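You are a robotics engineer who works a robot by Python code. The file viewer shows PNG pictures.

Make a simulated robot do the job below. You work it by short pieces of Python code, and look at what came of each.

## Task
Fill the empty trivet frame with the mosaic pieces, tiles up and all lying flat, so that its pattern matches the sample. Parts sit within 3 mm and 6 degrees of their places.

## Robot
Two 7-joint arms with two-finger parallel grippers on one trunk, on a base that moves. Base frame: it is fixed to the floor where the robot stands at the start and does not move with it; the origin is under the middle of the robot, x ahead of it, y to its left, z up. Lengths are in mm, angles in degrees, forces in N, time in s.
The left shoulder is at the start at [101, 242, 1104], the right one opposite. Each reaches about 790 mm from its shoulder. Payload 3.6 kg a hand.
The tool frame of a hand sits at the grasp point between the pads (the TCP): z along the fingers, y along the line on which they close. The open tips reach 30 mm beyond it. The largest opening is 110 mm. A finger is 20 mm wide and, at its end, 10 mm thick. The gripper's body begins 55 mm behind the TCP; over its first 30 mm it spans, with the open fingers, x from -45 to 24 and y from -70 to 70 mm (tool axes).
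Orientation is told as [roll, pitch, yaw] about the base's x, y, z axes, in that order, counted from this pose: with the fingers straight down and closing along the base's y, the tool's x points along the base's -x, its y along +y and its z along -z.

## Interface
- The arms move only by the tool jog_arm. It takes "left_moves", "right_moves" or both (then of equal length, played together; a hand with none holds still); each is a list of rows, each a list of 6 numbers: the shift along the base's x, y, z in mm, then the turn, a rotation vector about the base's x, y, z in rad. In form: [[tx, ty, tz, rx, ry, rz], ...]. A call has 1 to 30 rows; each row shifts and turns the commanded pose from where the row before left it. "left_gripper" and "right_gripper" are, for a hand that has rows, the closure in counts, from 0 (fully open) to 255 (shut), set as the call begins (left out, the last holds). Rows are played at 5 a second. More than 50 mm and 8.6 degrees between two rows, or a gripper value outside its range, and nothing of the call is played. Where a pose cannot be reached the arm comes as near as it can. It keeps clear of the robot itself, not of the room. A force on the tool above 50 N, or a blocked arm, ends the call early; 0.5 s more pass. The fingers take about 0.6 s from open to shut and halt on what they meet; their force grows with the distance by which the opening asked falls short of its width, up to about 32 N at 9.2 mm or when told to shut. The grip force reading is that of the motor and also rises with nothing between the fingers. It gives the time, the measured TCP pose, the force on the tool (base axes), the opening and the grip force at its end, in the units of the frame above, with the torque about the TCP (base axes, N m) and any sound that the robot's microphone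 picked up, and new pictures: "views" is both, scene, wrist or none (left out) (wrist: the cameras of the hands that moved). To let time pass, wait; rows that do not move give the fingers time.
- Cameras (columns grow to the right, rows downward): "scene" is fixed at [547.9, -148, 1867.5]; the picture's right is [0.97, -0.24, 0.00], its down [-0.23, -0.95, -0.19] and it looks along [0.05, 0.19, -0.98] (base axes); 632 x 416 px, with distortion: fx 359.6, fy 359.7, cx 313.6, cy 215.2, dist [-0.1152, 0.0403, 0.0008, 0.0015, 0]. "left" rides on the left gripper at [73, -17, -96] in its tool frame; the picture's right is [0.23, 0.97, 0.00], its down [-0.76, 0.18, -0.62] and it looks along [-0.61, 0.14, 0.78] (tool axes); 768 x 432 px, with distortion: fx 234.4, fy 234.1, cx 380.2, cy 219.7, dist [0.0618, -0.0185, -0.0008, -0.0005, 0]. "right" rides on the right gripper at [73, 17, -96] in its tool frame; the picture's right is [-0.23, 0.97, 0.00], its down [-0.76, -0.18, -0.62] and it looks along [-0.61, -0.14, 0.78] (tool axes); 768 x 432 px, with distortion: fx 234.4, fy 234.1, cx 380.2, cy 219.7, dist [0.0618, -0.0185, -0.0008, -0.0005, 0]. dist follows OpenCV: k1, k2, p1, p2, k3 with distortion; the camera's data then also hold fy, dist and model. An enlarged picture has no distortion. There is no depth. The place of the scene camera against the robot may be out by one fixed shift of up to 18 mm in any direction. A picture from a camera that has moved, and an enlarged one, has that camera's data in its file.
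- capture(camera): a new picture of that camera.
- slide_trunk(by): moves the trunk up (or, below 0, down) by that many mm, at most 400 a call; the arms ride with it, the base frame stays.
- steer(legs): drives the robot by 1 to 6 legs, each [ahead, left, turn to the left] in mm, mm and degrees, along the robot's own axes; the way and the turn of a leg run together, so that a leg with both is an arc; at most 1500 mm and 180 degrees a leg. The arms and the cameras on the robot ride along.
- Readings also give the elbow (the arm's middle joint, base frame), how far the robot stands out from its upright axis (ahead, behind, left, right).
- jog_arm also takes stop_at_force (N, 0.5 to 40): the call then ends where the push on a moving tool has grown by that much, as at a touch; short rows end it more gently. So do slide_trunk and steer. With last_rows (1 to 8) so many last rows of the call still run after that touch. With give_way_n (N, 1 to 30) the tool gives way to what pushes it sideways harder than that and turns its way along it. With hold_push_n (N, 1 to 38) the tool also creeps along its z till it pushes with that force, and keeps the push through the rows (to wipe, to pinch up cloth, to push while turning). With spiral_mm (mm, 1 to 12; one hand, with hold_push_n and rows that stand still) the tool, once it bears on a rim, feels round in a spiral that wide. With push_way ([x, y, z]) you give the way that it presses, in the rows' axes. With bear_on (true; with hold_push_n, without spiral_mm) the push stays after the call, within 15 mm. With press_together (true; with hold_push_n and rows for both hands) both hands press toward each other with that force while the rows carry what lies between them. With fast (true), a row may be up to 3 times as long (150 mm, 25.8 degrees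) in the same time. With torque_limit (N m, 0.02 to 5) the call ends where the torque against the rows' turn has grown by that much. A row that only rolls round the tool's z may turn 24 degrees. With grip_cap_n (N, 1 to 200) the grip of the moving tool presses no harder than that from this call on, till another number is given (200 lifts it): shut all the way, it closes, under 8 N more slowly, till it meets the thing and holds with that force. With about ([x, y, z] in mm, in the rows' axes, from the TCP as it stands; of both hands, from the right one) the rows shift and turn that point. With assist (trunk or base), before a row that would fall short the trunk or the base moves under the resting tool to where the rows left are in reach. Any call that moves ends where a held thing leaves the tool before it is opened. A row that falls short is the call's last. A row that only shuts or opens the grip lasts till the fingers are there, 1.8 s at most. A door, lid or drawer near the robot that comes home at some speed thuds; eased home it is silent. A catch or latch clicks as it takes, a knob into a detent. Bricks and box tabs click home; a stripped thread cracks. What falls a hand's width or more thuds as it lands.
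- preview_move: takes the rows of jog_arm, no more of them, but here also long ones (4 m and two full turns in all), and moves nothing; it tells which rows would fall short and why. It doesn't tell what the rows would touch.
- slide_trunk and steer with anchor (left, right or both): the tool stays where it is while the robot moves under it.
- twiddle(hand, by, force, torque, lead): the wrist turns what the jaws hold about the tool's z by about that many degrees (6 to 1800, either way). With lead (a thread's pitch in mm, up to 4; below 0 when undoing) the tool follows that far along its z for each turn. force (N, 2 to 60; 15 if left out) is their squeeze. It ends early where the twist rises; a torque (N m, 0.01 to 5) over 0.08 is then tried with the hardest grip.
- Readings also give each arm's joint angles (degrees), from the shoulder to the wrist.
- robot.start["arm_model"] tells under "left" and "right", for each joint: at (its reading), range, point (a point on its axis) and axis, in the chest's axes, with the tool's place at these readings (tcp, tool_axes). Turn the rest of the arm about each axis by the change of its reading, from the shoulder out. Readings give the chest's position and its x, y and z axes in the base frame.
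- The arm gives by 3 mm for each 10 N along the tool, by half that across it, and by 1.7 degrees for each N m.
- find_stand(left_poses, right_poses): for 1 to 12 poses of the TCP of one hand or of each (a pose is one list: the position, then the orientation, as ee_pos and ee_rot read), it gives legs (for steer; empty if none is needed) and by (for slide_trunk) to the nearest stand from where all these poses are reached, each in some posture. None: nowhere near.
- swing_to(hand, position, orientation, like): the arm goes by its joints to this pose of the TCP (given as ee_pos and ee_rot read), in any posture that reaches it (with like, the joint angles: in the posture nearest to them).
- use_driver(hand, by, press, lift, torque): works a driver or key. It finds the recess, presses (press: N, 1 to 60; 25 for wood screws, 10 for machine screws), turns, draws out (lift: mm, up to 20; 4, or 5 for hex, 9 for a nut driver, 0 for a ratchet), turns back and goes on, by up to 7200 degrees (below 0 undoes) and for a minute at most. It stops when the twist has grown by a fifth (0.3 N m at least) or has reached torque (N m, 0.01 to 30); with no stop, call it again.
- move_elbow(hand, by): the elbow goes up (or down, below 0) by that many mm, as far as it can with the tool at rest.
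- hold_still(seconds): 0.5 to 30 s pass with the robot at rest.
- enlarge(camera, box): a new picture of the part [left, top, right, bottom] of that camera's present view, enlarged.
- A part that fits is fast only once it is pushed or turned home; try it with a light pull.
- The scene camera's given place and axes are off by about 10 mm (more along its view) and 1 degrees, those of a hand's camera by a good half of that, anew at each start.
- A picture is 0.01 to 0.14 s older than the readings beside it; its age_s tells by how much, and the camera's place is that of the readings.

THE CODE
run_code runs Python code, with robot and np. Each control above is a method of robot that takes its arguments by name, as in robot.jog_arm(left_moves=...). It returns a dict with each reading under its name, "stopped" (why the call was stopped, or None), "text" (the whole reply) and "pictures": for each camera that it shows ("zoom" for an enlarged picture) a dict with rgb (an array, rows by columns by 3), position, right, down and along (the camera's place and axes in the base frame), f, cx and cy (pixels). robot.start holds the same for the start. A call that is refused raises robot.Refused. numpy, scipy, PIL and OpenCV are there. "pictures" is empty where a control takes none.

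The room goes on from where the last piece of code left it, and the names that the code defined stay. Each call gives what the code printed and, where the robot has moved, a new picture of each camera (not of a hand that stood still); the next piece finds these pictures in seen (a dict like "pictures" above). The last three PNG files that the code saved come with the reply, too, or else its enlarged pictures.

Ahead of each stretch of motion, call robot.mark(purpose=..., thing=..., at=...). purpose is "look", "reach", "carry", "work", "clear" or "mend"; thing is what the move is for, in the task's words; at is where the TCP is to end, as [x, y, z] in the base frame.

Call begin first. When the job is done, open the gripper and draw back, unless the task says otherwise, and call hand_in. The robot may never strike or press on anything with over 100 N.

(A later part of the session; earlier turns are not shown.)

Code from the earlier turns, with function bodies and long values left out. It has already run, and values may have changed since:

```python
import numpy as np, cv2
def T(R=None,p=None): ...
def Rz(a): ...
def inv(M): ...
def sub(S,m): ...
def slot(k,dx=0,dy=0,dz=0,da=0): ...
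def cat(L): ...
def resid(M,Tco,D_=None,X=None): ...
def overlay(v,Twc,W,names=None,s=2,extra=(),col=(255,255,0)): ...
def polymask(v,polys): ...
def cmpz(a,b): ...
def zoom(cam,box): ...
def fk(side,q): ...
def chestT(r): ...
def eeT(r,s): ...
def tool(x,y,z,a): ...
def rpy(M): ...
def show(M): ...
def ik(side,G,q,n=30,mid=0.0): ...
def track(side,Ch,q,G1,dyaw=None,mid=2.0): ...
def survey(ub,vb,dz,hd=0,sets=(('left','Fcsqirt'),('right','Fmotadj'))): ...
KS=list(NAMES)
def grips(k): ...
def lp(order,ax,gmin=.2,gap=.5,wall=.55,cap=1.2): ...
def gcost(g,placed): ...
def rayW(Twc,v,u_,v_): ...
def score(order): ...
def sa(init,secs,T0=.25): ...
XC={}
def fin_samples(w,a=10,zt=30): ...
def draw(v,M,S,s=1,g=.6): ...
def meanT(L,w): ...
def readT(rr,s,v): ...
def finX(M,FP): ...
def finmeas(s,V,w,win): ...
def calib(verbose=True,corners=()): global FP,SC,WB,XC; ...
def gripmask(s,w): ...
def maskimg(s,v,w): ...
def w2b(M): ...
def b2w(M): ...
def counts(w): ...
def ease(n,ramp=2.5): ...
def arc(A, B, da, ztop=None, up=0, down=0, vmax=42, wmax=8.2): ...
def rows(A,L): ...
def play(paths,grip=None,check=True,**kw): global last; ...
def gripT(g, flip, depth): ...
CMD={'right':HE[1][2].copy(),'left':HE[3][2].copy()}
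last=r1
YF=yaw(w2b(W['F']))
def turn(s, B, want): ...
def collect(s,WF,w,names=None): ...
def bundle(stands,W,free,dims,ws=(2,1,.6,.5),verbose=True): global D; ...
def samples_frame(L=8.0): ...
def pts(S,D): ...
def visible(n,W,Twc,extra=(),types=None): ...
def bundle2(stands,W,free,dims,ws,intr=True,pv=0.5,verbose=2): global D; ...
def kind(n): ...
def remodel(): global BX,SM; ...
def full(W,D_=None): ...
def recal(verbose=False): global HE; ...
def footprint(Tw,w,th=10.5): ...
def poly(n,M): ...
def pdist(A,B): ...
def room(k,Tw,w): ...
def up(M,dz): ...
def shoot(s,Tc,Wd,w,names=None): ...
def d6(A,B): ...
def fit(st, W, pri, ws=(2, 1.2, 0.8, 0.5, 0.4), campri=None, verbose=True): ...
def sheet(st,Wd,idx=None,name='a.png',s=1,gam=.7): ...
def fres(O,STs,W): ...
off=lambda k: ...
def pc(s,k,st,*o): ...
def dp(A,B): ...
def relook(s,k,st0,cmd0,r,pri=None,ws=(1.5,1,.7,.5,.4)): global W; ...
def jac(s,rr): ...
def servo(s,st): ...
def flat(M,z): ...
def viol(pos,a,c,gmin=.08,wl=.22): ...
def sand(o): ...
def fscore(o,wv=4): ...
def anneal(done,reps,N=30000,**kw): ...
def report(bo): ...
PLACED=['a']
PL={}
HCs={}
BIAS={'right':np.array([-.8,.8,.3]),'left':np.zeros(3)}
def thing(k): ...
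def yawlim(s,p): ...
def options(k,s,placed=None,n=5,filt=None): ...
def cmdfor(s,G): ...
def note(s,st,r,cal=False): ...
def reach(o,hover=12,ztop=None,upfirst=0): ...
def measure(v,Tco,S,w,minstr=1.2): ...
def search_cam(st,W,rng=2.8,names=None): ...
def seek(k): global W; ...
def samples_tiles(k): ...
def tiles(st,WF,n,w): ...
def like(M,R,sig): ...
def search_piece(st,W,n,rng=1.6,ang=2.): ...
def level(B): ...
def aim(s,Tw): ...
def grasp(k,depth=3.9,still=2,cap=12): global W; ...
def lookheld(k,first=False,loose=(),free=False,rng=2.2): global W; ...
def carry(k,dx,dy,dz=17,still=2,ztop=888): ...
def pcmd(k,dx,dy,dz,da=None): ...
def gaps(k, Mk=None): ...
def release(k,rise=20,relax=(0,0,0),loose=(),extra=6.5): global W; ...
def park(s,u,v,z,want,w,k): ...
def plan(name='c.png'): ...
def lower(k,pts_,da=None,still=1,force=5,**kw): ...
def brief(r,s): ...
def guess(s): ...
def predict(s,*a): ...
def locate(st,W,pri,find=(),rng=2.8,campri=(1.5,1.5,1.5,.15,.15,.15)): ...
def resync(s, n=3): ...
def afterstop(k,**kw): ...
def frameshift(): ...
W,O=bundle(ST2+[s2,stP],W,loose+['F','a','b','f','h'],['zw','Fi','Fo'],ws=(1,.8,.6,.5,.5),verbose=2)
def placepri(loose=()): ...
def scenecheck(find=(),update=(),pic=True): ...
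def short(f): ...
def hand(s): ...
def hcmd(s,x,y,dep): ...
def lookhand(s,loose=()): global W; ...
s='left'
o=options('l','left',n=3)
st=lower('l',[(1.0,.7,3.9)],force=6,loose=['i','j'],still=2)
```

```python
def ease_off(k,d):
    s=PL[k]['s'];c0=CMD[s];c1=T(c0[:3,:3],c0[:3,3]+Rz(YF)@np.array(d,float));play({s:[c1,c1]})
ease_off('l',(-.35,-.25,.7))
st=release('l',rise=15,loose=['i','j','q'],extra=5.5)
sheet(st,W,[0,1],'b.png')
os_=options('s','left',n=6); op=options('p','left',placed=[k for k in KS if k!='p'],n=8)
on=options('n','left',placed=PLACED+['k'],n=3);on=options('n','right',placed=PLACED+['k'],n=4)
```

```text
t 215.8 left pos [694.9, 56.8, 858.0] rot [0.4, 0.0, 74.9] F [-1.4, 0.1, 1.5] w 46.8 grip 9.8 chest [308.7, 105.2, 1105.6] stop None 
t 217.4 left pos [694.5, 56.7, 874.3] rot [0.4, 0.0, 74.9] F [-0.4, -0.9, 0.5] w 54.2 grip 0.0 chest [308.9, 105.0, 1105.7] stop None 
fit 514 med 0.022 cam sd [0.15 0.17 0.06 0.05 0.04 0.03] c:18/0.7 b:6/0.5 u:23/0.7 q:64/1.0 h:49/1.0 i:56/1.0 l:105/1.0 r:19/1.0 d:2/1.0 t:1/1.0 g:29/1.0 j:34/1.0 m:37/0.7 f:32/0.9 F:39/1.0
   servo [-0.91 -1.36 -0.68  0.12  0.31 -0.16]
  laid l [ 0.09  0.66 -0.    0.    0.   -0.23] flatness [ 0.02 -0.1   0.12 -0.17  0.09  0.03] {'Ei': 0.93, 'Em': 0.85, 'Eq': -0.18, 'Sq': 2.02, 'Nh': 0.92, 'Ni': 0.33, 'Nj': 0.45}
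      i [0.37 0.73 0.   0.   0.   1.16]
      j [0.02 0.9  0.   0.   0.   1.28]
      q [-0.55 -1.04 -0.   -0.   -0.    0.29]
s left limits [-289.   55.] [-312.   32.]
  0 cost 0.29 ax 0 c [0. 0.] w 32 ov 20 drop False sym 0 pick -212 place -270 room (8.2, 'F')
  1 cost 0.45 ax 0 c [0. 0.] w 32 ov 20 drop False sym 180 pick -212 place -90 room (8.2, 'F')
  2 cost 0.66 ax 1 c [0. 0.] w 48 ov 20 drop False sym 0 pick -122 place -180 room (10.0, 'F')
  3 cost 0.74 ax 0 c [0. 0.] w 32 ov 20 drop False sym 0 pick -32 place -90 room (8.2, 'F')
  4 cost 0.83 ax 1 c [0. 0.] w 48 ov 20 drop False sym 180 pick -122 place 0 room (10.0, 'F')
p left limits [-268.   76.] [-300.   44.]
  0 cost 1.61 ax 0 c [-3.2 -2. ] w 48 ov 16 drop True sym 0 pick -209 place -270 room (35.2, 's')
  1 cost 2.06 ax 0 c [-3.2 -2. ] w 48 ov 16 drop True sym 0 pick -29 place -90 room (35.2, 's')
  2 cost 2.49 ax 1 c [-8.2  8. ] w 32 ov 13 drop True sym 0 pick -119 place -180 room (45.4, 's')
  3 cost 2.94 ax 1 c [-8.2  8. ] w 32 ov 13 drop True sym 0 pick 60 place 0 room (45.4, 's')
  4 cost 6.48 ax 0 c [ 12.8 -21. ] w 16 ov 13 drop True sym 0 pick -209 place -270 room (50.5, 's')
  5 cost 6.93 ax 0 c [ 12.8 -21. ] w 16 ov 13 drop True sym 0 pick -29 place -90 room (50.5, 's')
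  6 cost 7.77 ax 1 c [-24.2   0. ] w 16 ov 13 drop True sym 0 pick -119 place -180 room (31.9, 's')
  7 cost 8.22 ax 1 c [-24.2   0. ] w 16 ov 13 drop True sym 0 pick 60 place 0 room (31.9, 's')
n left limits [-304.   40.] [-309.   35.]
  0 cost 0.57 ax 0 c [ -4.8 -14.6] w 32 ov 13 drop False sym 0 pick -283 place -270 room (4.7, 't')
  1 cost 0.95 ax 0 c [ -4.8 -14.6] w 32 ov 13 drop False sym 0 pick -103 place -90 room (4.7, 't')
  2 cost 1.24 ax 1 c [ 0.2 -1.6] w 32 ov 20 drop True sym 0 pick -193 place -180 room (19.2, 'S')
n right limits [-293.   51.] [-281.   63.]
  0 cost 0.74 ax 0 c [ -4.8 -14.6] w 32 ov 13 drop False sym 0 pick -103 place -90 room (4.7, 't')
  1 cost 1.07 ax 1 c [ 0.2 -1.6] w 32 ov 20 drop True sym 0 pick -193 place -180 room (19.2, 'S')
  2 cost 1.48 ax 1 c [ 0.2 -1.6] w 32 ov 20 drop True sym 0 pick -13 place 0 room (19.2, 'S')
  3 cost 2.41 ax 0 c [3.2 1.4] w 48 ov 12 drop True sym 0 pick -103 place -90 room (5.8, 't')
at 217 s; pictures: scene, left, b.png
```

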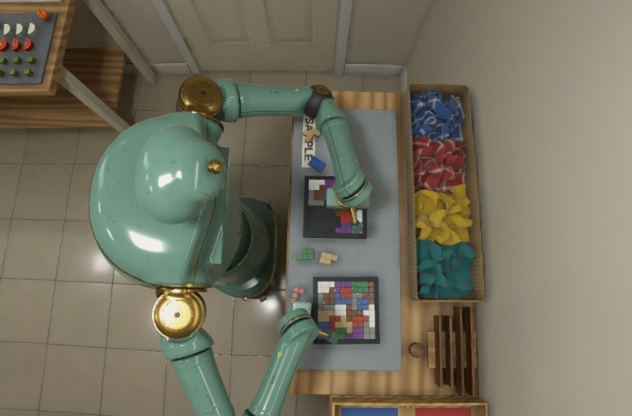

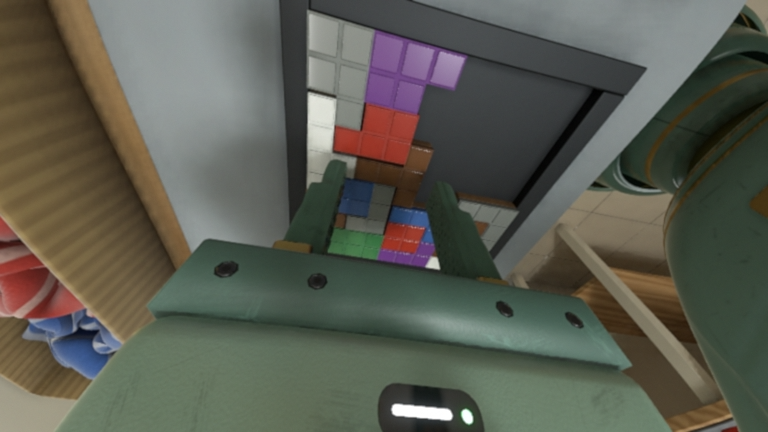

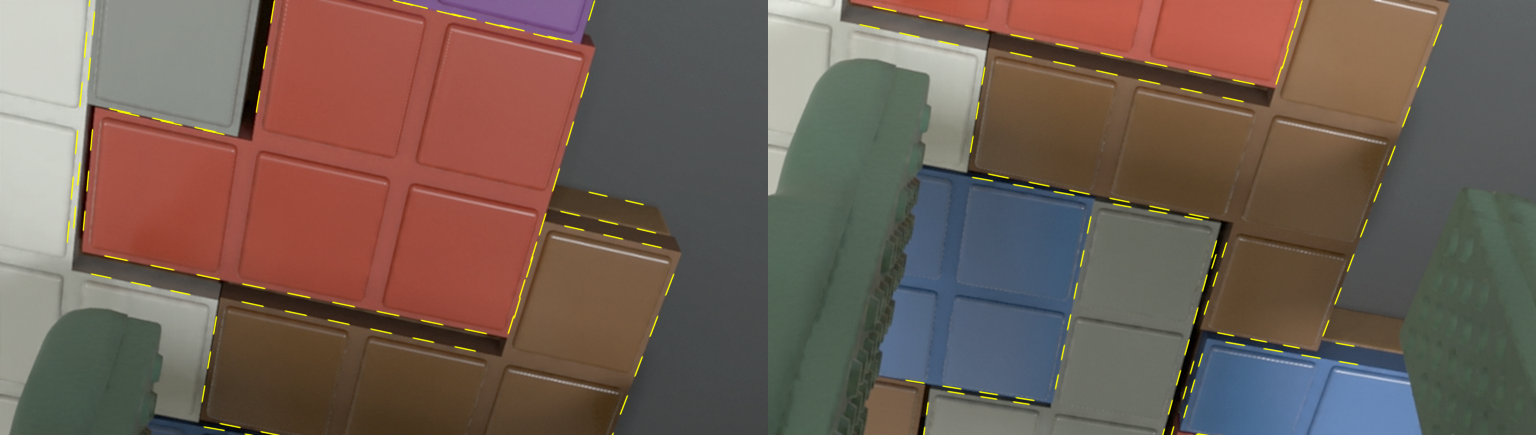

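```python
st=lookhand('left','umrql')
o=options('p','left',n=5)
for k,sd,pl in [('k','right','p'),('o','right','pk'),('t','right','pko'),('n','right','pkot'),('n','right','pk'),('o','right','pkn'),('s','left','pkotn')]:
    print(pl);options(k,sd,placed=PLACED+list(pl),n=4)
```

```text
fit 514 med 0.019 cam sd [0.17 0.18 0.06 0.06 0.05 0.03] c:18/0.7 b:6/0.5 u:23/1.0 q:64/1.0 h:49/1.0 i:56/1.0 l:105/1.0 r:19/1.0 d:2/1.0 t:1/1.0 g:28/1.0 j:34/1.0 m:37/0.9 f:32/0.9 F:40/1.0
   servo [-0.91 -1.32 -0.67  0.09  0.31 -0.16]
   tips at [ 25.15  -9.28 -16.59] 
     u [ 1.09 -0.49 -0.    0.    0.    0.06] 
     m [-0.35  0.98 -0.    0.    0.    0.14] 
     r [ 0.41 -0.46 -0.    0.   -0.    0.2 ] 
     q [-0.56 -1.02 -0.   -0.   -0.    0.3 ] 
     l [ 0.08  0.68 -0.   -0.    0.   -0.23]
p left limits [-268.   76.] [-300.   44.]
  0 cost 0.90 ax 1 c [-8.2  8. ] w 32 ov 13 drop False sym 0 pick -119 place -180 room (45.4, 's')
  1 cost 1.22 ax 1 c [-24.2   0. ] w 16 ov 13 drop False sym 0 pick -119 place -180 room (31.9, 's')
  2 cost 1.35 ax 1 c [-8.2  8. ] w 32 ov 13 drop False sym 0 pick 60 place 0 room (45.4, 's')
  3 cost 1.61 ax 0 c [-3.2 -2. ] w 48 ov 16 drop True sym 0 pick -209 place -270 room (35.2, 's')
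  4 cost 1.67 ax 1 c [-24.2   0. ] w 16 ov 13 drop False sym 0 pick 60 place 0 room (31.9, 's')
p
k right limits [-309.   35.] [-289.   55.]
  0 cost 1.01 ax 1 c [0. 0.] w 32 ov 20 drop True sym 0 pick -184 place -180 room (13.4, 'o')
  1 cost 1.21 ax 0 c [0. 0.] w 32 ov 20 drop True sym 90 pick -184 place -270 room (13.4, 'o')
  2 cost 1.24 ax 0 c [0. 0.] w 32 ov 20 drop True sym 0 pick -94 place -90 room (2.6, 'S')
  3 cost 1.24 ax 0 c [0. 0.] w 32 ov 20 drop True sym 0 pick -274 place -270 room (2.6, 'S')
pk
o right limits [-292.   52.] [-285.   59.]
  0 cost 0.53 ax 1 c [-8. -4.] w 48 ov 14 drop False sym 0 pick -189 place -180 room (12.0, 'k')
  1 cost 0.90 ax 0 c [ -4. -24.] w 16 ov 14 drop False sym 0 pick -99 place -90 room (17.6, 'k')
  2 cost 0.95 ax 1 c [-8. -4.] w 48 ov 14 drop False sym 0 pick -9 place 0 room (12.0, 'k')
  3 cost 1.67 ax 1 c [-6. -4.] w 48 ov 16 drop True sym 0 pick -189 place -180 room (11.1, 'k')
pko
t right limits [-281.   63.] [-288.   56.]
  0 cost 1.04 ax 1 c [-0.2  1.6] w 32 ov 20 drop True sym 0 pick -177 place -180 room (18.3, 'F')
  1 cost 1.49 ax 1 c [-0.2  1.6] w 32 ov 20 drop True sym 0 pick 2 place 0 room (18.3, 'F')
  2 cost 2.42 ax 0 c [-3.2 -8.4] w 48 ov 16 drop True sym 0 pick -87 place -90 room (4.1, 'n')
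  3 cost 4.32 ax 0 c [ 4.8 14.6] w 32 ov 13 drop True sym 0 pick -87 place -90 room (10.5, 'n')
pkot
n right limits [-293.   51.] [-281.   63.]
  0 cost 1.07 ax 1 c [ 0.2 -1.6] w 32 ov 20 drop True sym 0 pick -193 place -180 room (19.2, 'S')
  1 cost 1.48 ax 1 c [ 0.2 -1.6] w 32 ov 20 drop True sym 0 pick -13 place 0 room (19.2, 'S')
  2 cost 2.41 ax 0 c [3.2 1.4] w 48 ov 12 drop True sym 0 pick -103 place -90 room (5.8, 't')
  3 cost 4.30 ax 0 c [ -4.8 -14.6] w 32 ov 13 drop True sym 0 pick -103 place -90 room (4.7, 't')
pk
n right limits [-293.   51.] [-281.   63.]
  0 cost 0.74 ax 0 c [ -4.8 -14.6] w 32 ov 13 drop False sym 0 pick -103 place -90 room (4.7, 't')
  1 cost 1.07 ax 1 c [ 0.2 -1.6] w 32 ov 20 drop True sym 0 pick -193 place -180 room (19.2, 'S')
  2 cost 1.48 ax 1 c [ 0.2 -1.6] w 32 ov 20 drop True sym 0 pick -13 place 0 room (19.2, 'S')
  3 cost 2.41 ax 0 c [3.2 1.4] w 48 ov 12 drop True sym 0 pick -103 place -90 room (5.8, 't')
pkn
o right limits [-292.   52.] [-285.   59.]
  0 cost 0.90 ax 0 c [ -4. -24.] w 16 ov 14 drop False sym 0 pick -99 place -90 room (17.6, 'k')
  1 cost 1.67 ax 1 c [-6. -4.] w 48 ov 16 drop True sym 0 pick -189 place -180 room (11.1, 'k')
  2 cost 2.09 ax 1 c [-6. -4.] w 48 ov 16 drop True sym 0 pick -9 place 0 room (11.1, 'k')
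  3 cost 2.46 ax 0 c [-4. -9.] w 16 ov 20 drop True sym 0 pick -99 place -90 room (28.1, 'S')
pkotn
s left limits [-289.   55.] [-312.   32.]
  0 cost 1.29 ax 0 c [0. 0.] w 32 ov 20 drop True sym 0 pick -212 place -270 room (8.2, 'F')
  1 cost 1.45 ax 0 c [0. 0.] w 32 ov 20 drop True sym 180 pick -212 place -90 room (8.2, 'F')
  2 cost 1.66 ax 1 c [0. 0.] w 48 ov 20 drop True sym 0 pick -122 place -180 room (10.0, 'F')
  3 cost 1.74 ax 0 c [0. 0.] w 32 ov 20 drop True sym 0 pick -32 place -90 room (8.2, 'F')
at 217 s; pictures: 1592_zoom.png, 1593_zoom.png, 1594_zoom.png
```

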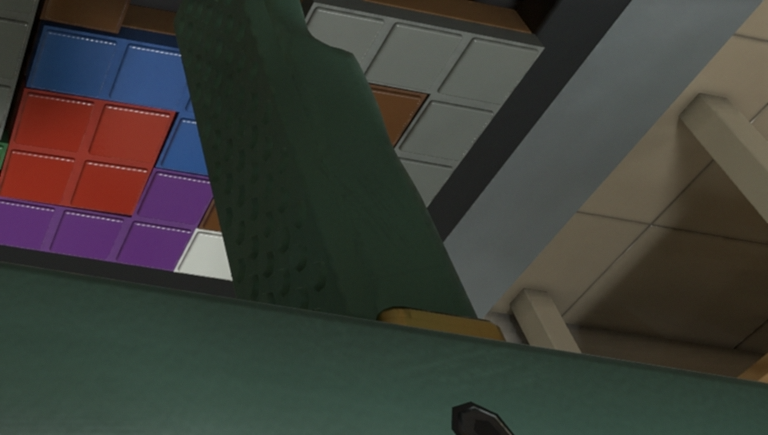

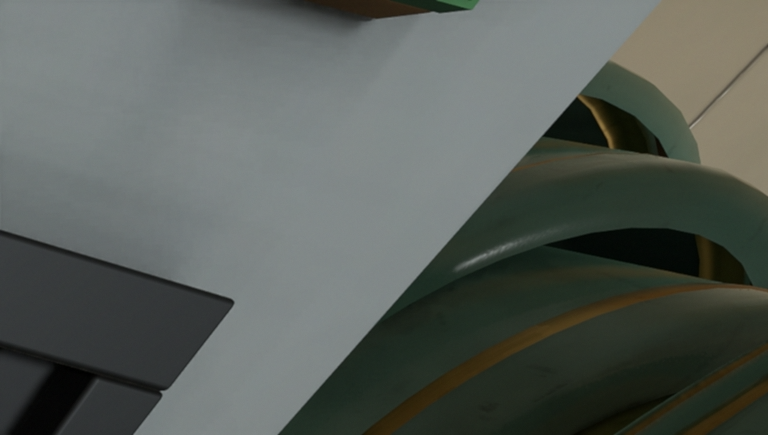

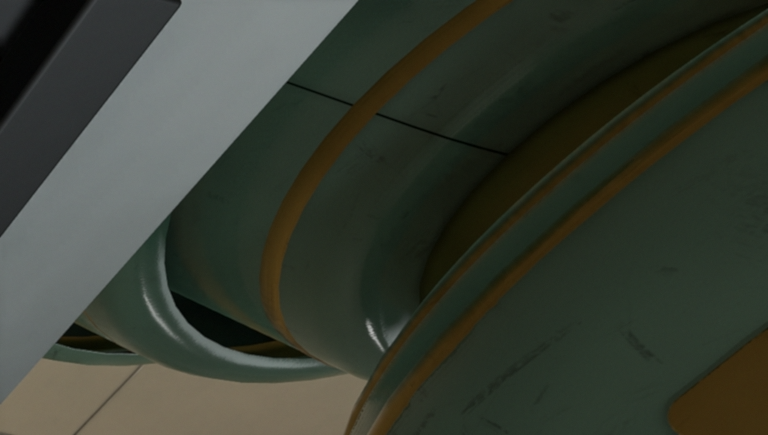

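```python
reach(o[0]); scenecheck(find='',update=''); grasp('p',depth=3.9,still=1); st=carry('p',-1.8,.1,dz=17.5,still=0); print(gaps('p')); sheet(st,W,[0,1],'a.png')
```

```text
t 222.3 left pos [646.5, 314.8, 863.7] rot [0.1, 0.0, -133.9] F [-0.3, -0.1, -0.3] w 39.2 grip 0.0 chest [308.9, 105.2, 1105.7] stop None 
fit 139 med 0.029 cam sd [0.55 0.46 0.31 0.11 0.08 0.09] c:1/1.0 p:129/1.0 d:6/1.0 F:3/1.0
   servo [ 0.29 -0.31 -0.53 -0.22 -0.07  0.03]
   piece seen True [  1.17   0.7  -12.37  -0.2   -0.11  -0.09]
t 223.3 left pos [645.9, 315.6, 847.7] rot [0.1, 0.0, -134.0] F [-0.5, 0.6, 0.2] w 39.2 grip 0.0 chest [308.9, 105.2, 1105.7] stop None 
Traceback (most recent call last):
  File "code99", line 1, in <module>
    reach(o[0]); scenecheck(find='',update=''); grasp('p',depth=3.9,still=1); st=carry('p',-1.8,.1,dz=17.5,still=0); print(gaps('p')); sheet(st,W,[0,1],'a.png')
                                                ~~~~~^^^^^^^^^^^^^^^^^^^^^^^
ValueError: need at least one array to concatenate
at 223 s; pictures: scene, left, c.png
```

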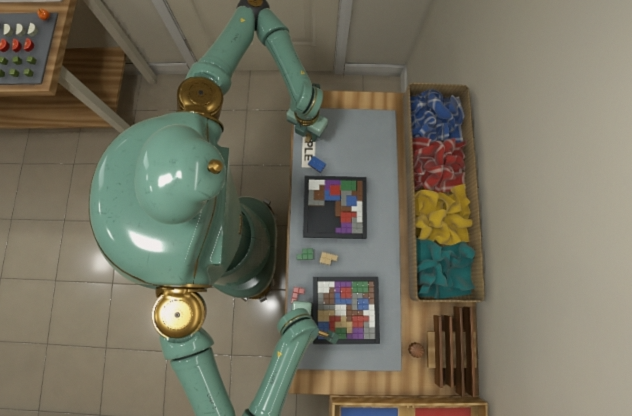

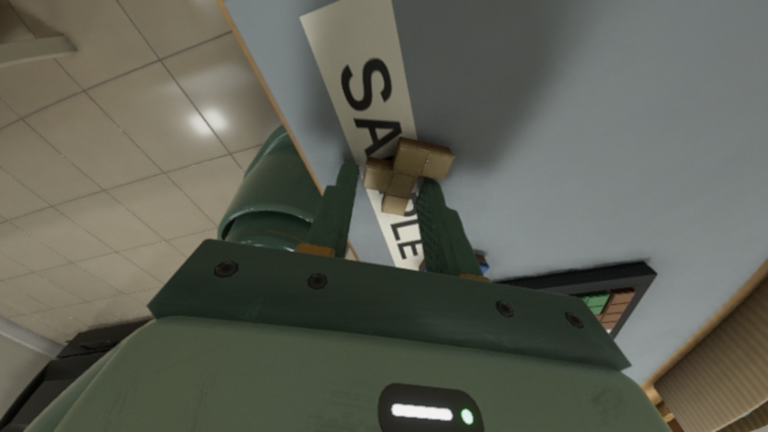

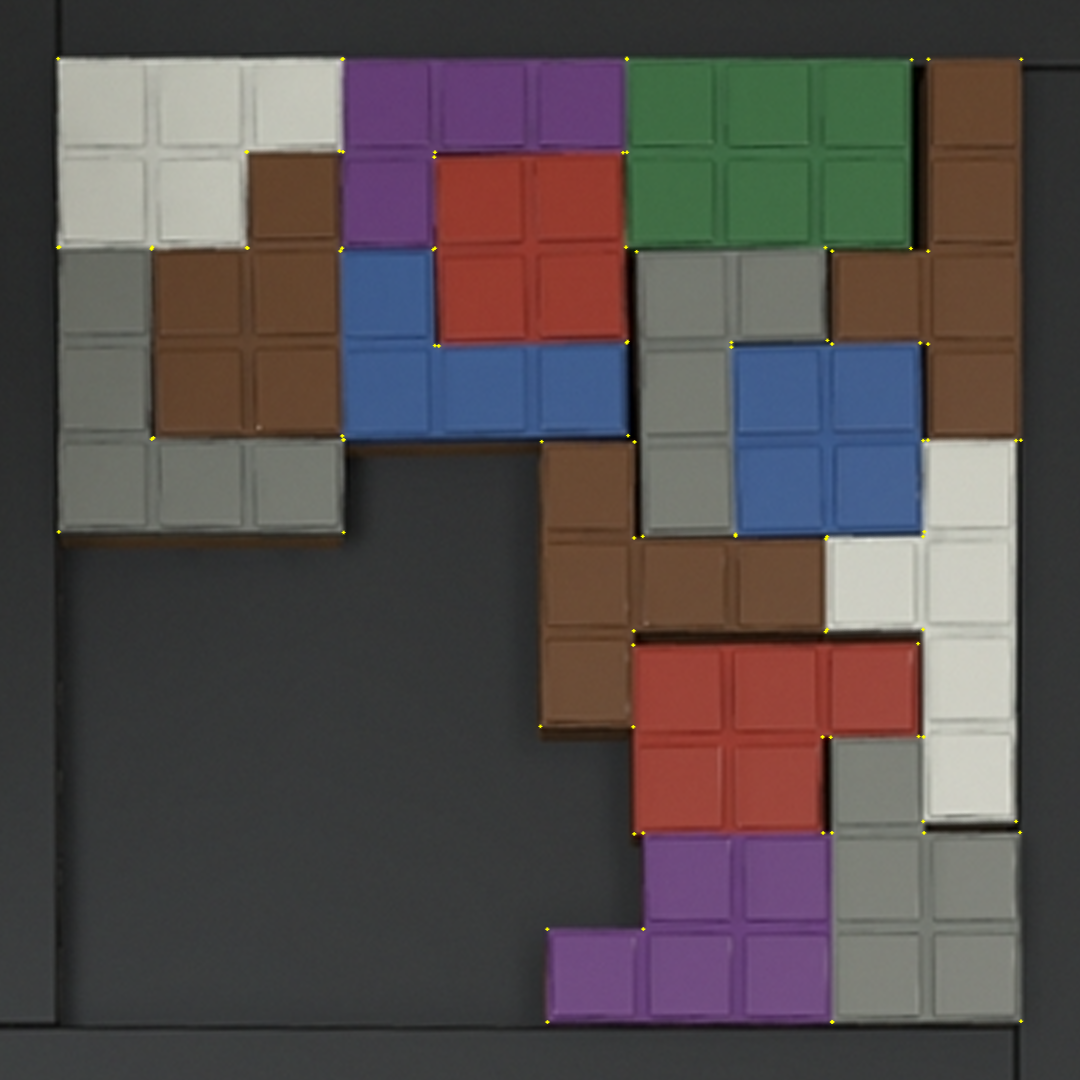

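```python
_locate=locate
def locate(st,W,pri,find=(),**kw):
    try: return _locate(st,W,pri,find,**kw)
    except ValueError:
        st['skip']=set();return _locate(st,W,pri,(),**kw)
k='p';s='left';o_=PL[k];G=gripT(o_['g'],o_['ps'],3.9)
st=shoot(s,guess(s),W,last[s+'_gripper_width']);W,info=locate(st,W,{k:[.3,.3,0,0,0,.5]},[k],rng=2);note(s,st,last)
e=d6(G,inv(W[k])@st['T']@inv(XC[s]));print(e,info[k]);sheet(st,W,[0,1],'a.png')
```

```text
0.81, 0.  , 0.  , 0.  , 0.  , 0.  ],
       [0.68, 0.  , 0.  , 0.  , 0.  , 0.  ],
       [0.77, 0.  , 0.  , 0.  , 0.  , 0.  ],
       [0.72, 0.  , 0.  , 0.  , 0.  , 0.  ],
       [0.65, 0.  , 0.  , 0.  , 0.  , 0.  ],
       [0.7 , 0.  , 0.  , 0.  , 0.  , 0.  ],
       [0.69, 0.  , 0.  , 0.  , 0.  , 0.  ],
       [0.69, 0.  , 0.  , 0.  , 0.  , 0.  ],
       [0.72, 0.  , 0.  , 0.  , 0.  , 0.  ],
       [0.53, 0.  , 0.  , 0.  , 0.  , 0.  ],
       [0.6 , 0.  , 0.  , 0.  , 0.  , 0.  ],
       [0.71, 0.  , 0.  , 0.  , 0.  , 0.  ],
       [0.51, 0.  , 0.  , 0.  , 0.  , 0.  ],
       [0.59, 0.  , 0.  , 0.  , 0.  , 0.  ],
       [0.72, 0.  , 0.  , 0.  , 0.  , 0.  ],
       [0.51, 0.  , 0.  , 0.  , 0.  , 0.  ],
       [0.59, 0.  , 0.  , 0.  , 0.  , 0.  ],
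       [0.7 , 0.  , 0.  , 0.  , 0.  , 0.  ],
       [0.51, 0.  , 0.  , 0.  , 0.  , 0.  ],
       [0.59, 0.  , 0.  , 0.  , 0.  , 0.  ],
       [0.65, 0.  , 0.  , 0.  , 0.  , 0.  ],
       [0.52, 0.  , 0.  , 0.  , 0.  , 0.  ],
       [0.72, 0.  , 0.  , 0.  , 0.  , 0.  ],
       [0.6 , 0.  , 0.  , 0.  , 0.  , 0.  ],
       [0.52, 0.  , 0.  , 0.  , 0.  , 0.  ],
       [0.73, 0.  , 0.  , 0.  , 0.  , 0.  ],
       [0.6 , 0.  , 0.  , 0.  , 0.  , 0.  ],
       [0.52, 0.  , 0.  , 0.  , 0.  , 0.  ],
       [0.59, 0.  , 0.  , 0.  , 0.  , 0.  ],
       [0.57, 0.  , 0.  , 0.  , 0.  , 0.  ],
       [0.51, 0.  , 0.  , 0.  , 0.  , 0.  ],
       [0.48, 0.  , 0.  , 0.  , 0.  , 0.  ],
       [0.6 , 0.  , 0.  , 0.  , 0.  , 0.  ],
       [0.5 , 0.  , 0.  , 0.  , 0.  , 0.  ],
       [0.43, 0.  , 0.  , 0.  , 0.  , 0.  ],
       [0.73, 0.  , 0.  , 0.  , 0.  , 0.  ],
       [0.89, 0.  , 0.  , 0.  , 0.  , 0.  ],
       [0.85, 0.  , 0.  , 0.  , 0.  , 0.  ],
       [0.86, 0.  , 0.  , 0.  , 0.  , 0.  ]]), 'xy': array([[ 0.19, -0.18],
       [ 0.22, -0.18],
       [ 0.26, -0.28],
       [ 0.25, -0.29],
       [ 0.24, -0.32],
       [ 0.22, -0.29],
       [ 0.22, -0.3 ],
       [ 0.21, -0.33],
       [ 0.19, -0.3 ],
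       [ 0.18, -0.31],
       [ 0.17, -0.33],
       [ 0.15, -0.31],
       [ 0.15, -0.32],
       [ 0.14, -0.34],
       [ 0.11, -0.31],
       [ 0.11, -0.33],
       [ 0.11, -0.35],
       [ 0.08, -0.3 ],
       [ 0.08, -0.31],
       [ 0.07, -0.33],
       [ 0.07, -0.26],
       [ 0.07, -0.28],
       [ 0.07, -0.3 ],
       [ 0.06, -0.24],
       [ 0.06, -0.25],
       [ 0.06, -0.27],
       [ 0.03, -0.22],
       [ 0.03, -0.23],
       [ 0.03, -0.25],
       [-0.  , -0.22],
       [-0.  , -0.24],
       [-0.  , -0.26],
       [-0.04, -0.23],
       [-0.03, -0.24],
       [-0.03, -0.27],
       [ 0.1 , -0.03],
       [ 0.11, -0.06],
       [ 0.12, -0.08],
       [ 0.13, -0.11],
       [ 0.14, -0.14],
       [ 0.15, -0.16],
       [ 0.19, -0.18],
       [ 0.22, -0.18],
       [ 0.25, -0.17],
       [ 0.26, -0.28],
       [ 0.07, -0.26],
       [ 0.06, -0.24],
       [ 0.06, -0.25],
       [ 0.06, -0.27],
       [ 0.03, -0.22],
       [ 0.03, -0.23],
       [ 0.03, -0.25],
       [-0.  , -0.22],
       [-0.  , -0.24],
       [-0.  , -0.26],
       [-0.04, -0.23],
       [-0.03, -0.24],
       [-0.03, -0.27],
       [-0.06, -0.13],
       [-0.03, -0.13],
       [ 0.  , -0.12],
       [ 0.02, -0.1 ],
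       [ 0.01, -0.07],
       [ 0.01, -0.09],
       [ 0.01, -0.05],
       [ 0.01, -0.07],
       [ 0.01, -0.09],
       [ 0.02, -0.03],
       [ 0.05, -0.02],
       [ 0.08, -0.02],
       [ 0.1 , -0.03],
       [ 0.11, -0.06],
       [ 0.12, -0.08],
       [ 0.02, -0.1 ],
       [ 0.01, -0.07],
       [ 0.01, -0.09],
       [ 0.01, -0.05],
       [ 0.01, -0.07],
       [ 0.01, -0.09],
       [ 0.02, -0.03],
       [ 0.05, -0.02],
       [ 0.08, -0.02],
       [-0.  , -0.22],
       [-0.  , -0.24],
       [-0.  , -0.26],
       [-0.04, -0.23],
       [-0.03, -0.24],
       [-0.03, -0.27],
       [-0.06, -0.13],
       [-0.03, -0.13],
       [ 0.01, -0.09],
       [ 0.12, -0.08],
       [ 0.13, -0.11],
       [ 0.14, -0.14],
       [ 0.15, -0.16],
       [ 0.19, -0.18],
       [ 0.22, -0.18],
       [ 0.25, -0.17],
       [ 0.28, -0.19],
       [ 0.29, -0.22],
       [ 0.31, -0.24],
       [ 0.29, -0.27],
       [ 0.28, -0.29],
       [ 0.27, -0.31],
       [ 0.26, -0.28],
       [ 0.25, -0.3 ],
       [ 0.24, -0.32],
       [ 0.22, -0.29],
       [ 0.22, -0.3 ],
       [ 0.21, -0.33],
       [ 0.19, -0.3 ],
       [ 0.18, -0.31],
       [ 0.17, -0.33],
       [ 0.15, -0.31],
       [ 0.15, -0.32],
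       [ 0.14, -0.34],
       [ 0.11, -0.31],
       [ 0.11, -0.33],
       [ 0.11, -0.35],
       [ 0.08, -0.3 ],
       [ 0.08, -0.31],
       [ 0.07, -0.33],
       [ 0.07, -0.26],
       [ 0.07, -0.28],
       [ 0.07, -0.3 ],
       [ 0.06, -0.24],
       [ 0.06, -0.25],
       [ 0.06, -0.27],
       [ 0.11, -0.03],
       [ 0.11, -0.06],
       [ 0.05, -0.02],
       [ 0.08, -0.02]]), 'dep': array([139.92, 140.5 , 130.85, 133.96, 140.83, 130.21, 133.32, 140.19, 129.57, 132.68, 139.55, 128.93, 132.04, 138.91, 128.29, 131.4 , 138.27, 129.91, 133.02,
       139.73, 132.58, 135.7 , 142.41, 135.26, 138.37, 145.08, 137.16, 140.27, 147.19, 136.59, 139.7 , 146.62, 136.01, 139.13, 146.04, 156.9 , 153.91, 150.93,
       147.95, 144.96, 141.98, 139.92, 140.5 , 141.07, 130.85, 132.58, 135.26, 138.37, 145.08, 137.16, 140.27, 147.19, 136.59, 139.7 , 146.62, 136.01, 139.13,
       146.04, 145.57, 146.14, 146.71, 149.66, 152.33, 155.45, 155.  , 158.12, 164.83, 157.56, 158.13, 158.7 , 156.9 , 153.91, 150.93, 149.66, 152.33, 155.45,
       155.  , 158.12, 164.83, 157.56, 158.13, 158.7 , 136.59, 139.7 , 146.62, 136.01, 139.13, 146.04, 145.57, 146.14, 164.83, 150.93, 147.95, 144.96, 141.98,
       139.92, 140.5 , 141.07, 139.42, 136.74, 134.07, 131.48, 134.6 , 141.47, 130.85, 133.96, 140.83, 130.21, 133.32, 140.19, 129.57, 132.68, 139.55, 128.93,
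       132.04, 138.91, 128.29, 131.4 , 138.27, 129.91, 133.02, 139.73, 132.58, 135.7 , 142.41, 135.26, 138.37, 145.08, 156.9 , 153.91, 158.13, 158.7 ]), 'f': array([1415.2, 1415.2, 1415.2, 1415.2, 1415.2, 1415.2, 1415.2, 1415.2, 1415.2, 1415.2, 1415.2, 1415.2, 1415.2, 1415.2, 1415.2, 1415.2, 1415.2, 1415.2, 1415.2,
       1415.2, 1415.2, 1415.2, 1415.2, 1415.2, 1415.2, 1415.2, 1415.2, 1415.2, 1415.2, 1415.2, 1415.2, 1415.2, 1415.2, 1415.2, 1415.2, 1413.1, 1413.1, 1413.1,
       1413.1, 1413.1, 1413.1, 1413.1, 1413.1, 1413.1, 1413.1, 1413.1, 1413.1, 1413.1, 1413.1, 1413.1, 1413.1, 1413.1, 1413.1, 1413.1, 1413.1, 1413.1, 1413.1,
       1413.1, 1413.1, 1413.1, 1413.1, 1413.1, 1413.1, 1413.1, 1413.1, 1413.1, 1413.1, 1413.1, 1413.1, 1413.1, 1413.1, 1413.1, 1413.1, 1413.1, 1413.1, 1413.1,
       1413.1, 1413.1, 1413.1, 1413.1, 1413.1, 1413.1,  955.4,  955.4,  955.4,  955.4,  955.4,  955.4,  955.4,  955.4,  955.4,  955.4,  955.4,  955.4,  955.4,
        955.4,  955.4,  955.4,  955.4,  955.4,  955.4,  955.4,  955.4,  955.4,  955.4,  955.4,  955.4,  955.4,  955.4,  955.4,  955.4,  955.4,  955.4,  955.4,
        955.4,  955.4,  955.4,  955.4,  955.4,  955.4,  955.4,  955.4,  955.4,  955.4,  955.4,  955.4,  955.4,  955.4,  948.9,  948.9,  948.9,  948.9])}, 'r': array([-0.01, -0.01,  0.06, -0.04, -0.01,  0.05, -0.04, -0.01,  0.04, -0.04, -0.01,  0.03, -0.04, -0.01,  0.02, -0.04, -0.01,  0.03, -0.02, -0.05,  0.03,
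       -0.  , -0.05,  0.03,  0.01, -0.08,  0.09, -0.05,  0.02,  0.07, -0.05,  0.03,  0.05, -0.04,  0.05, -0.03,  0.03,  0.03,  0.04,  0.04,  0.03,  0.01,
        0.01,  0.01,  0.04,  0.03,  0.04,  0.01, -0.07,  0.07, -0.07, -0.  ,  0.05, -0.06,  0.02,  0.03, -0.06,  0.03,  0.03,  0.03,  0.02,  0.05,  0.04,
       -0.  ,  0.03, -0.31, -0.01, -0.  , -0.02, -0.03, -0.03,  0.03,  0.03,  0.05,  0.04,  0.  ,  0.03, -0.31, -0.01, -0.01, -0.02, -0.04,  0.04, -0.09,
        0.01,  0.02, -0.08,  0.05,  0.05,  0.05,  0.02,  0.05,  0.08,  0.06,  0.05,  0.  ,  0.01,  0.02,  0.01,  0.  , -0.02,  0.05, -0.06, -0.01,  0.04,
       -0.06, -0.02,  0.03, -0.06, -0.01,  0.02, -0.05, -0.02,  0.01, -0.06, -0.01,  0.01, -0.06, -0.01,  0.01, -0.03, -0.05,  0.02, -0.01, -0.06,  0.02,
        0.01, -0.08, -0.06,  0.05, -0.02, -0.03])}
at 223 s; pictures: a.png
```

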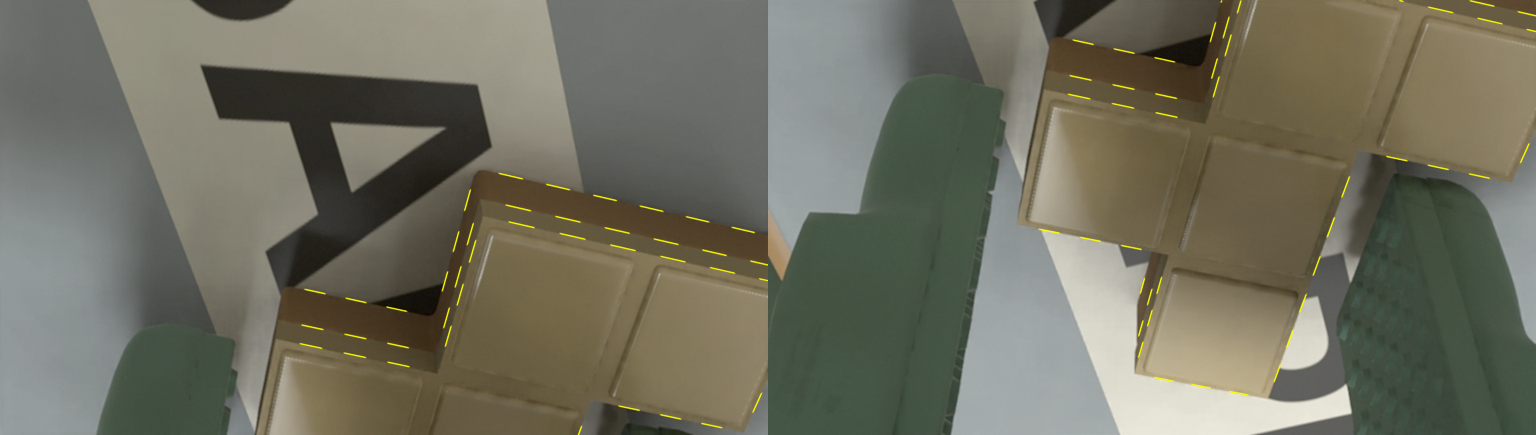

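```python
print(e);assert np.abs(e[:3]).max()<1.6
def shutgrip(k,G,e):
    global W
    o=PL[k];s=o['s'];r=play({s:[CMD[s]]},{s:255},grip_cap_n=12)
    assert abs(r[s+'_gripper_width']-o['g']['w']+1.2)<1.5
    st=shoot(s,guess(s),W,r[s+'_gripper_width'])
    W[k]=flat(st['T']@inv(XC[s])@inv(G@T(None,[e[0],0,0])),800)
    W,info=locate(st,W,{k:[.5,.5,0,0,0,.5]},[k],rng=2);note(s,st,r)
    HCs[s]=inv(st['T'])@W[k];o['ref']=st['views'][:3]
    e=d6(gripT(o['g'],o['ps'],0),inv(XC[s]@HCs[s]));o['depth']=e[2];o['held']=e;print('   held',e)
shutgrip('p',G,e)
st=carry('p',-1.8,.1,dz=17.5,still=0); print(gaps('p')); sheet(st,W,[0,1],'a.png')
```

```text
[ 0.26  0.59  0.34 -0.33 -0.07 -0.05]
t 224.8 left pos [645.8, 315.6, 848.0] rot [0.0, 0.0, -134.3] F [0.03, 0.08, 0.12] w 30.9 grip 9.2 chest [308.8, 105.2, 1105.8] stop None 
fit 113 med 0.022 cam sd [0.56 0.47 0.34 0.12 0.13 0.14] p:113/1.0
   !! far from the readings [-0.07  0.39  0.3  -0.09 -0.07 -0.35]
   servo [-0.1  -1.56 -0.91 -0.21 -0.03 -0.57]
   held [-0.02 -0.17  4.27 -0.17 -0.13  0.4 ]
t 228.0 left pos [650.7, 43.2, 870.3] rot [0.2, 0.2, 164.7] F [0.0, 0.2, -0.5] w 30.9 grip 9.5 chest [309.7, 105.6, 1105.7] stop None 
fit 797 med 0.029 cam sd [0.05 0.07 0.04 0.03 0.01 0.01] c:20/0.9 s:61/1.0 b:28/0.9 u:22/1.0 q:29/1.0 h:44/1.0 e:22/0.7 i:33/1.0 l:49/1.0 r:26/1.0 d:5/1.0 t:12/0.8 n:49/1.0 g:6/1.0 j:19/0.9 o:11/0.7 k:30/0.6 m:9/1.0 f:29/0.9 a:23/1.0 F:25/0.8
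   servo [-0.11 -1.27 -0.53 -0.26 -0.18 -0.18]
   p at [-0.57 -0.27 17.93 -0.04 -0.37 -0.18] slip [-0.03  0.01  0.01 -0.    0.    0.  ] 113 0.92
{'El': 0.98, 'Eq': 0.44, 'Eu': 2.15, 'Su': 0.67, 'Nl': 1.48}
at 228 s; pictures: scene, left, a.png
```

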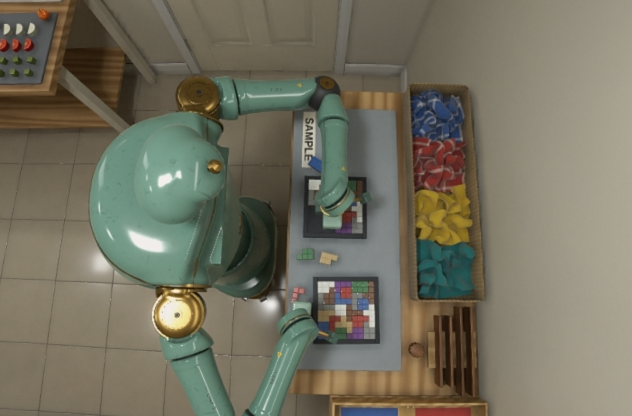

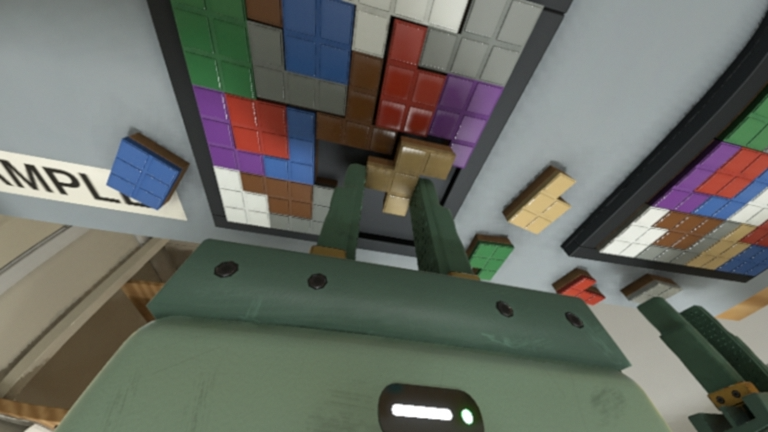

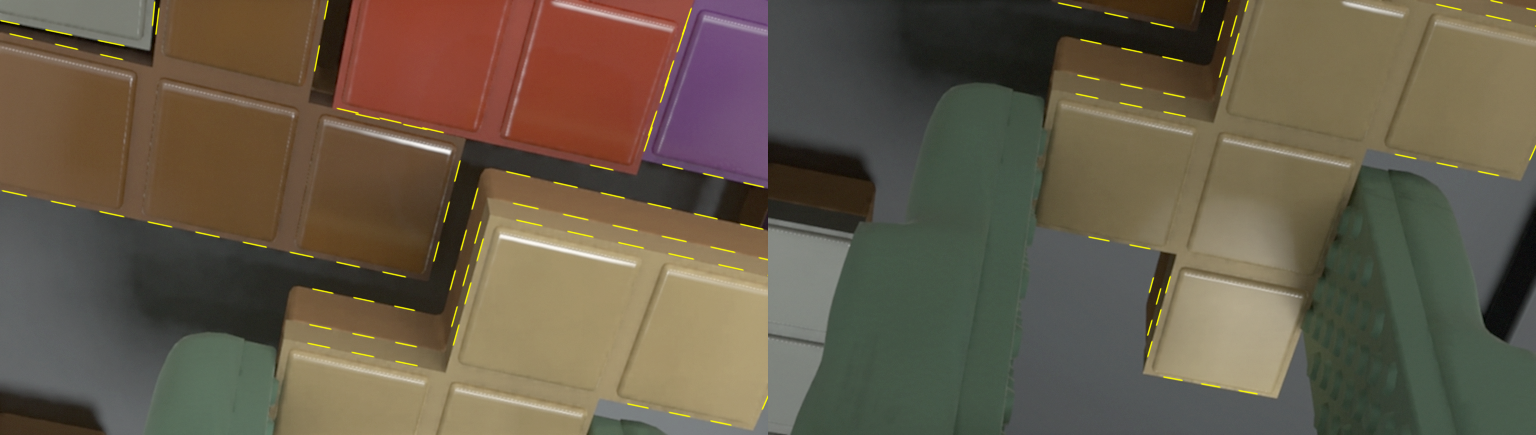

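```python
W['q']=W['F']@slot('q',.6,-1.05);W['l']=W['F']@slot('l',.55,.65);W['m']=W['F']@slot('m',.15,.98)
st=lower('p',[(-1.6,0,15.5),(-1.6,0,10),(-1.2,-.1,3),(-.2,-.3,.7),(1.25,-.8,.5)],force=5,loose=['q','l','m'],still=2)
```

```text
t 229.6 left pos [653.2, 44.1, 853.6] rot [0.2, 0.2, 164.7] F [-0.57, 0.51, -0.59] w 30.9 grip 9.6 chest [309.7, 105.7, 1105.7] stop None 
fit 674 med 0.027 cam sd [0.05 0.08 0.04 0.03 0.01 0.01] c:19/0.9 s:39/1.0 b:27/1.0 u:33/1.0 q:28/0.9 h:40/1.0 e:15/0.9 i:33/1.0 l:60/1.0 r:27/0.8 d:6/1.0 t:6/1.0 n:41/1.0 j:18/0.9 k:16/0.7 m:8/1.0 f:24/1.0 a:15/1.0 F:21/1.0
   servo [ 0.4  -1.81 -1.02 -0.22 -0.13 -0.14]
   p at [ 1.85 -1.17  0.04 -0.01 -0.32 -0.14] slip [-0.07  0.01  0.01 -0.    0.01 -0.02] 67 0.97
      q [ 1.15 -1.07 -0.   -0.   -0.   -0.1 ]
      l [ 1.06  0.59 -0.   -0.   -0.    0.85]
      m [ 0.52  0.97 -0.    0.    0.   -0.1 ]
   miss [ 0.6  -0.37 -0.46] {'El': -0.22, 'Eq': -0.21, 'Eu': -0.24, 'Su': -0.21, 'Nl': 2.02}
at 230 s; pictures: scene, left, a.png
```

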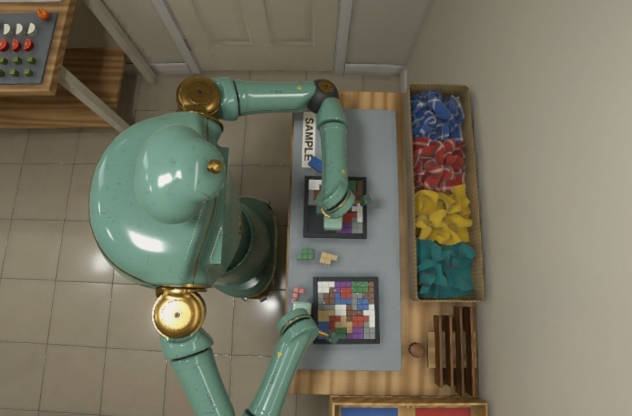

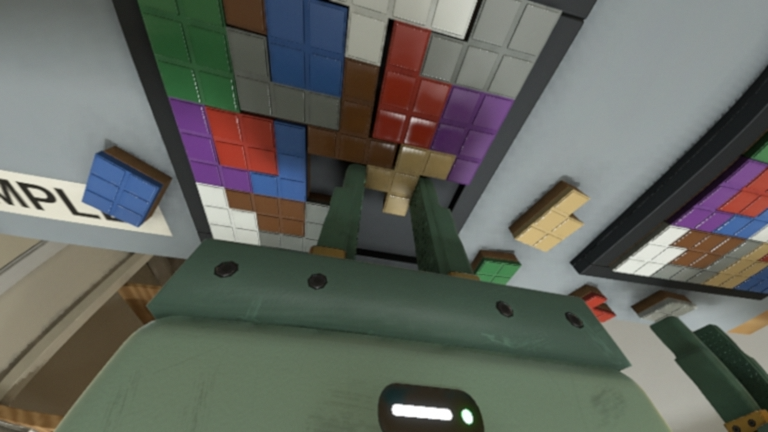

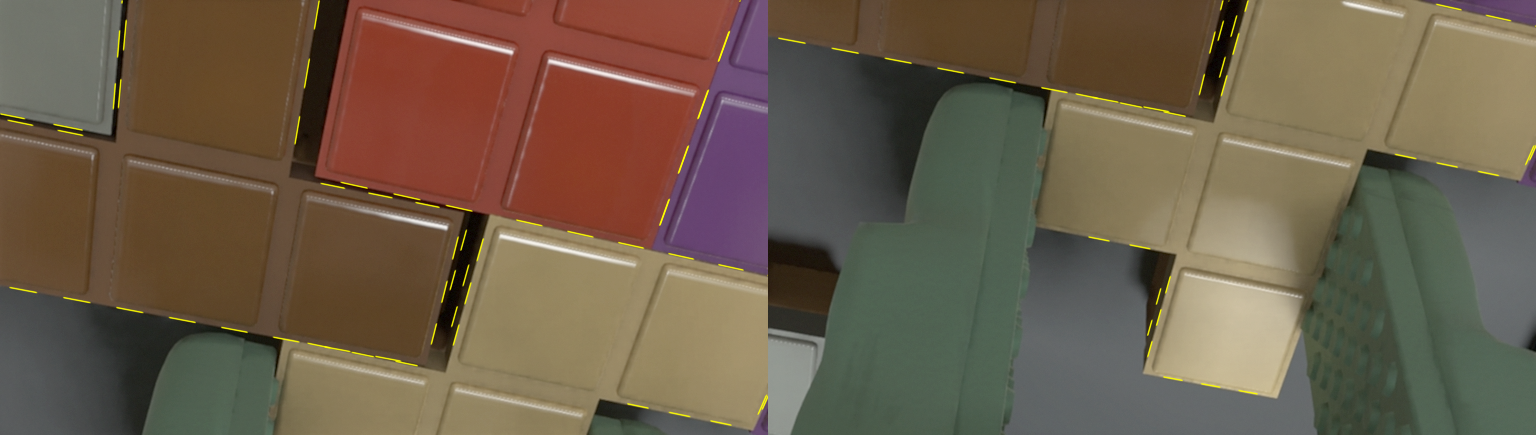

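```python
st=release('p',rise=15,relax=(-.2,.1,0),loose=['l','q'])
park('left',600,520,900,-212,40,'p')
scenecheck()
st=seek('k')
W_=W['k'].copy();W['k']=W['F']@slot('k',0.2,-.1);print(gaps('k'));W['k']=W_
```

```text
t 231.6 left pos [654.2, 43.5, 867.7] rot [0.2, 0.1, 164.7] F [0.2, -0.5, 0.3] w 38.0 grip 0.0 chest [309.7, 105.6, 1105.7] stop None 
fit 866 med 0.026 cam sd [0.05 0.07 0.04 0.03 0.01 0.01] c:22/1.0 p:84/1.0 s:55/1.0 b:28/1.0 u:38/1.0 q:28/0.9 h:38/1.0 e:17/0.8 i:35/1.0 l:55/1.0 r:29/0.8 d:6/1.0 t:4/1.0 n:47/1.0 g:1/1.0 j:20/0.9 o:7/0.7 k:25/0.6 m:8/1.0 f:29/1.0 a:20/1.0 F:24/0.8
   servo [ 1.02 -1.51 -0.95 -0.2  -0.09 -0.12]
  laid p [ 1.35 -1.09 -0.    0.    0.   -0.  ] flatness [-0.11 -0.02 -0.21  0.14  0.08 -0.03] {'El': 0.37, 'Eq': 0.29, 'Eu': 0.23, 'Su': -0.07, 'Nl': 1.88}
      l [ 1.09  0.57 -0.   -0.   -0.    0.92]
      q [ 1.17 -1.08 -0.   -0.   -0.   -0.08]
t 234.1 left pos [711.5, 349.3, 899.9] rot [0.1, 0.2, 133.2] F [-0.1, 0.0, 0.5] w 40.8 grip 0.0 chest [309.4, 105.8, 1104.8] stop None 
fit 452 med 0.027 cam sd [0.05 0.06 0.06 0.02 0.02 0.01] t:60/0.8 n:51/0.8 g:10/0.8 o:27/0.9 k:85/1.0 F:21/0.8
   servo [ 0.1   1.15  0.95  0.34  0.21 -0.18]
   piece seen True [  1.22  -0.47 -13.15   0.25  -0.31   0.19]
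{'Wg': 1.19, 'El': 1.01, 'Sp': 1.49, 'Nh': 1.26}
at 234 s; pictures: scene, left, c.png
```

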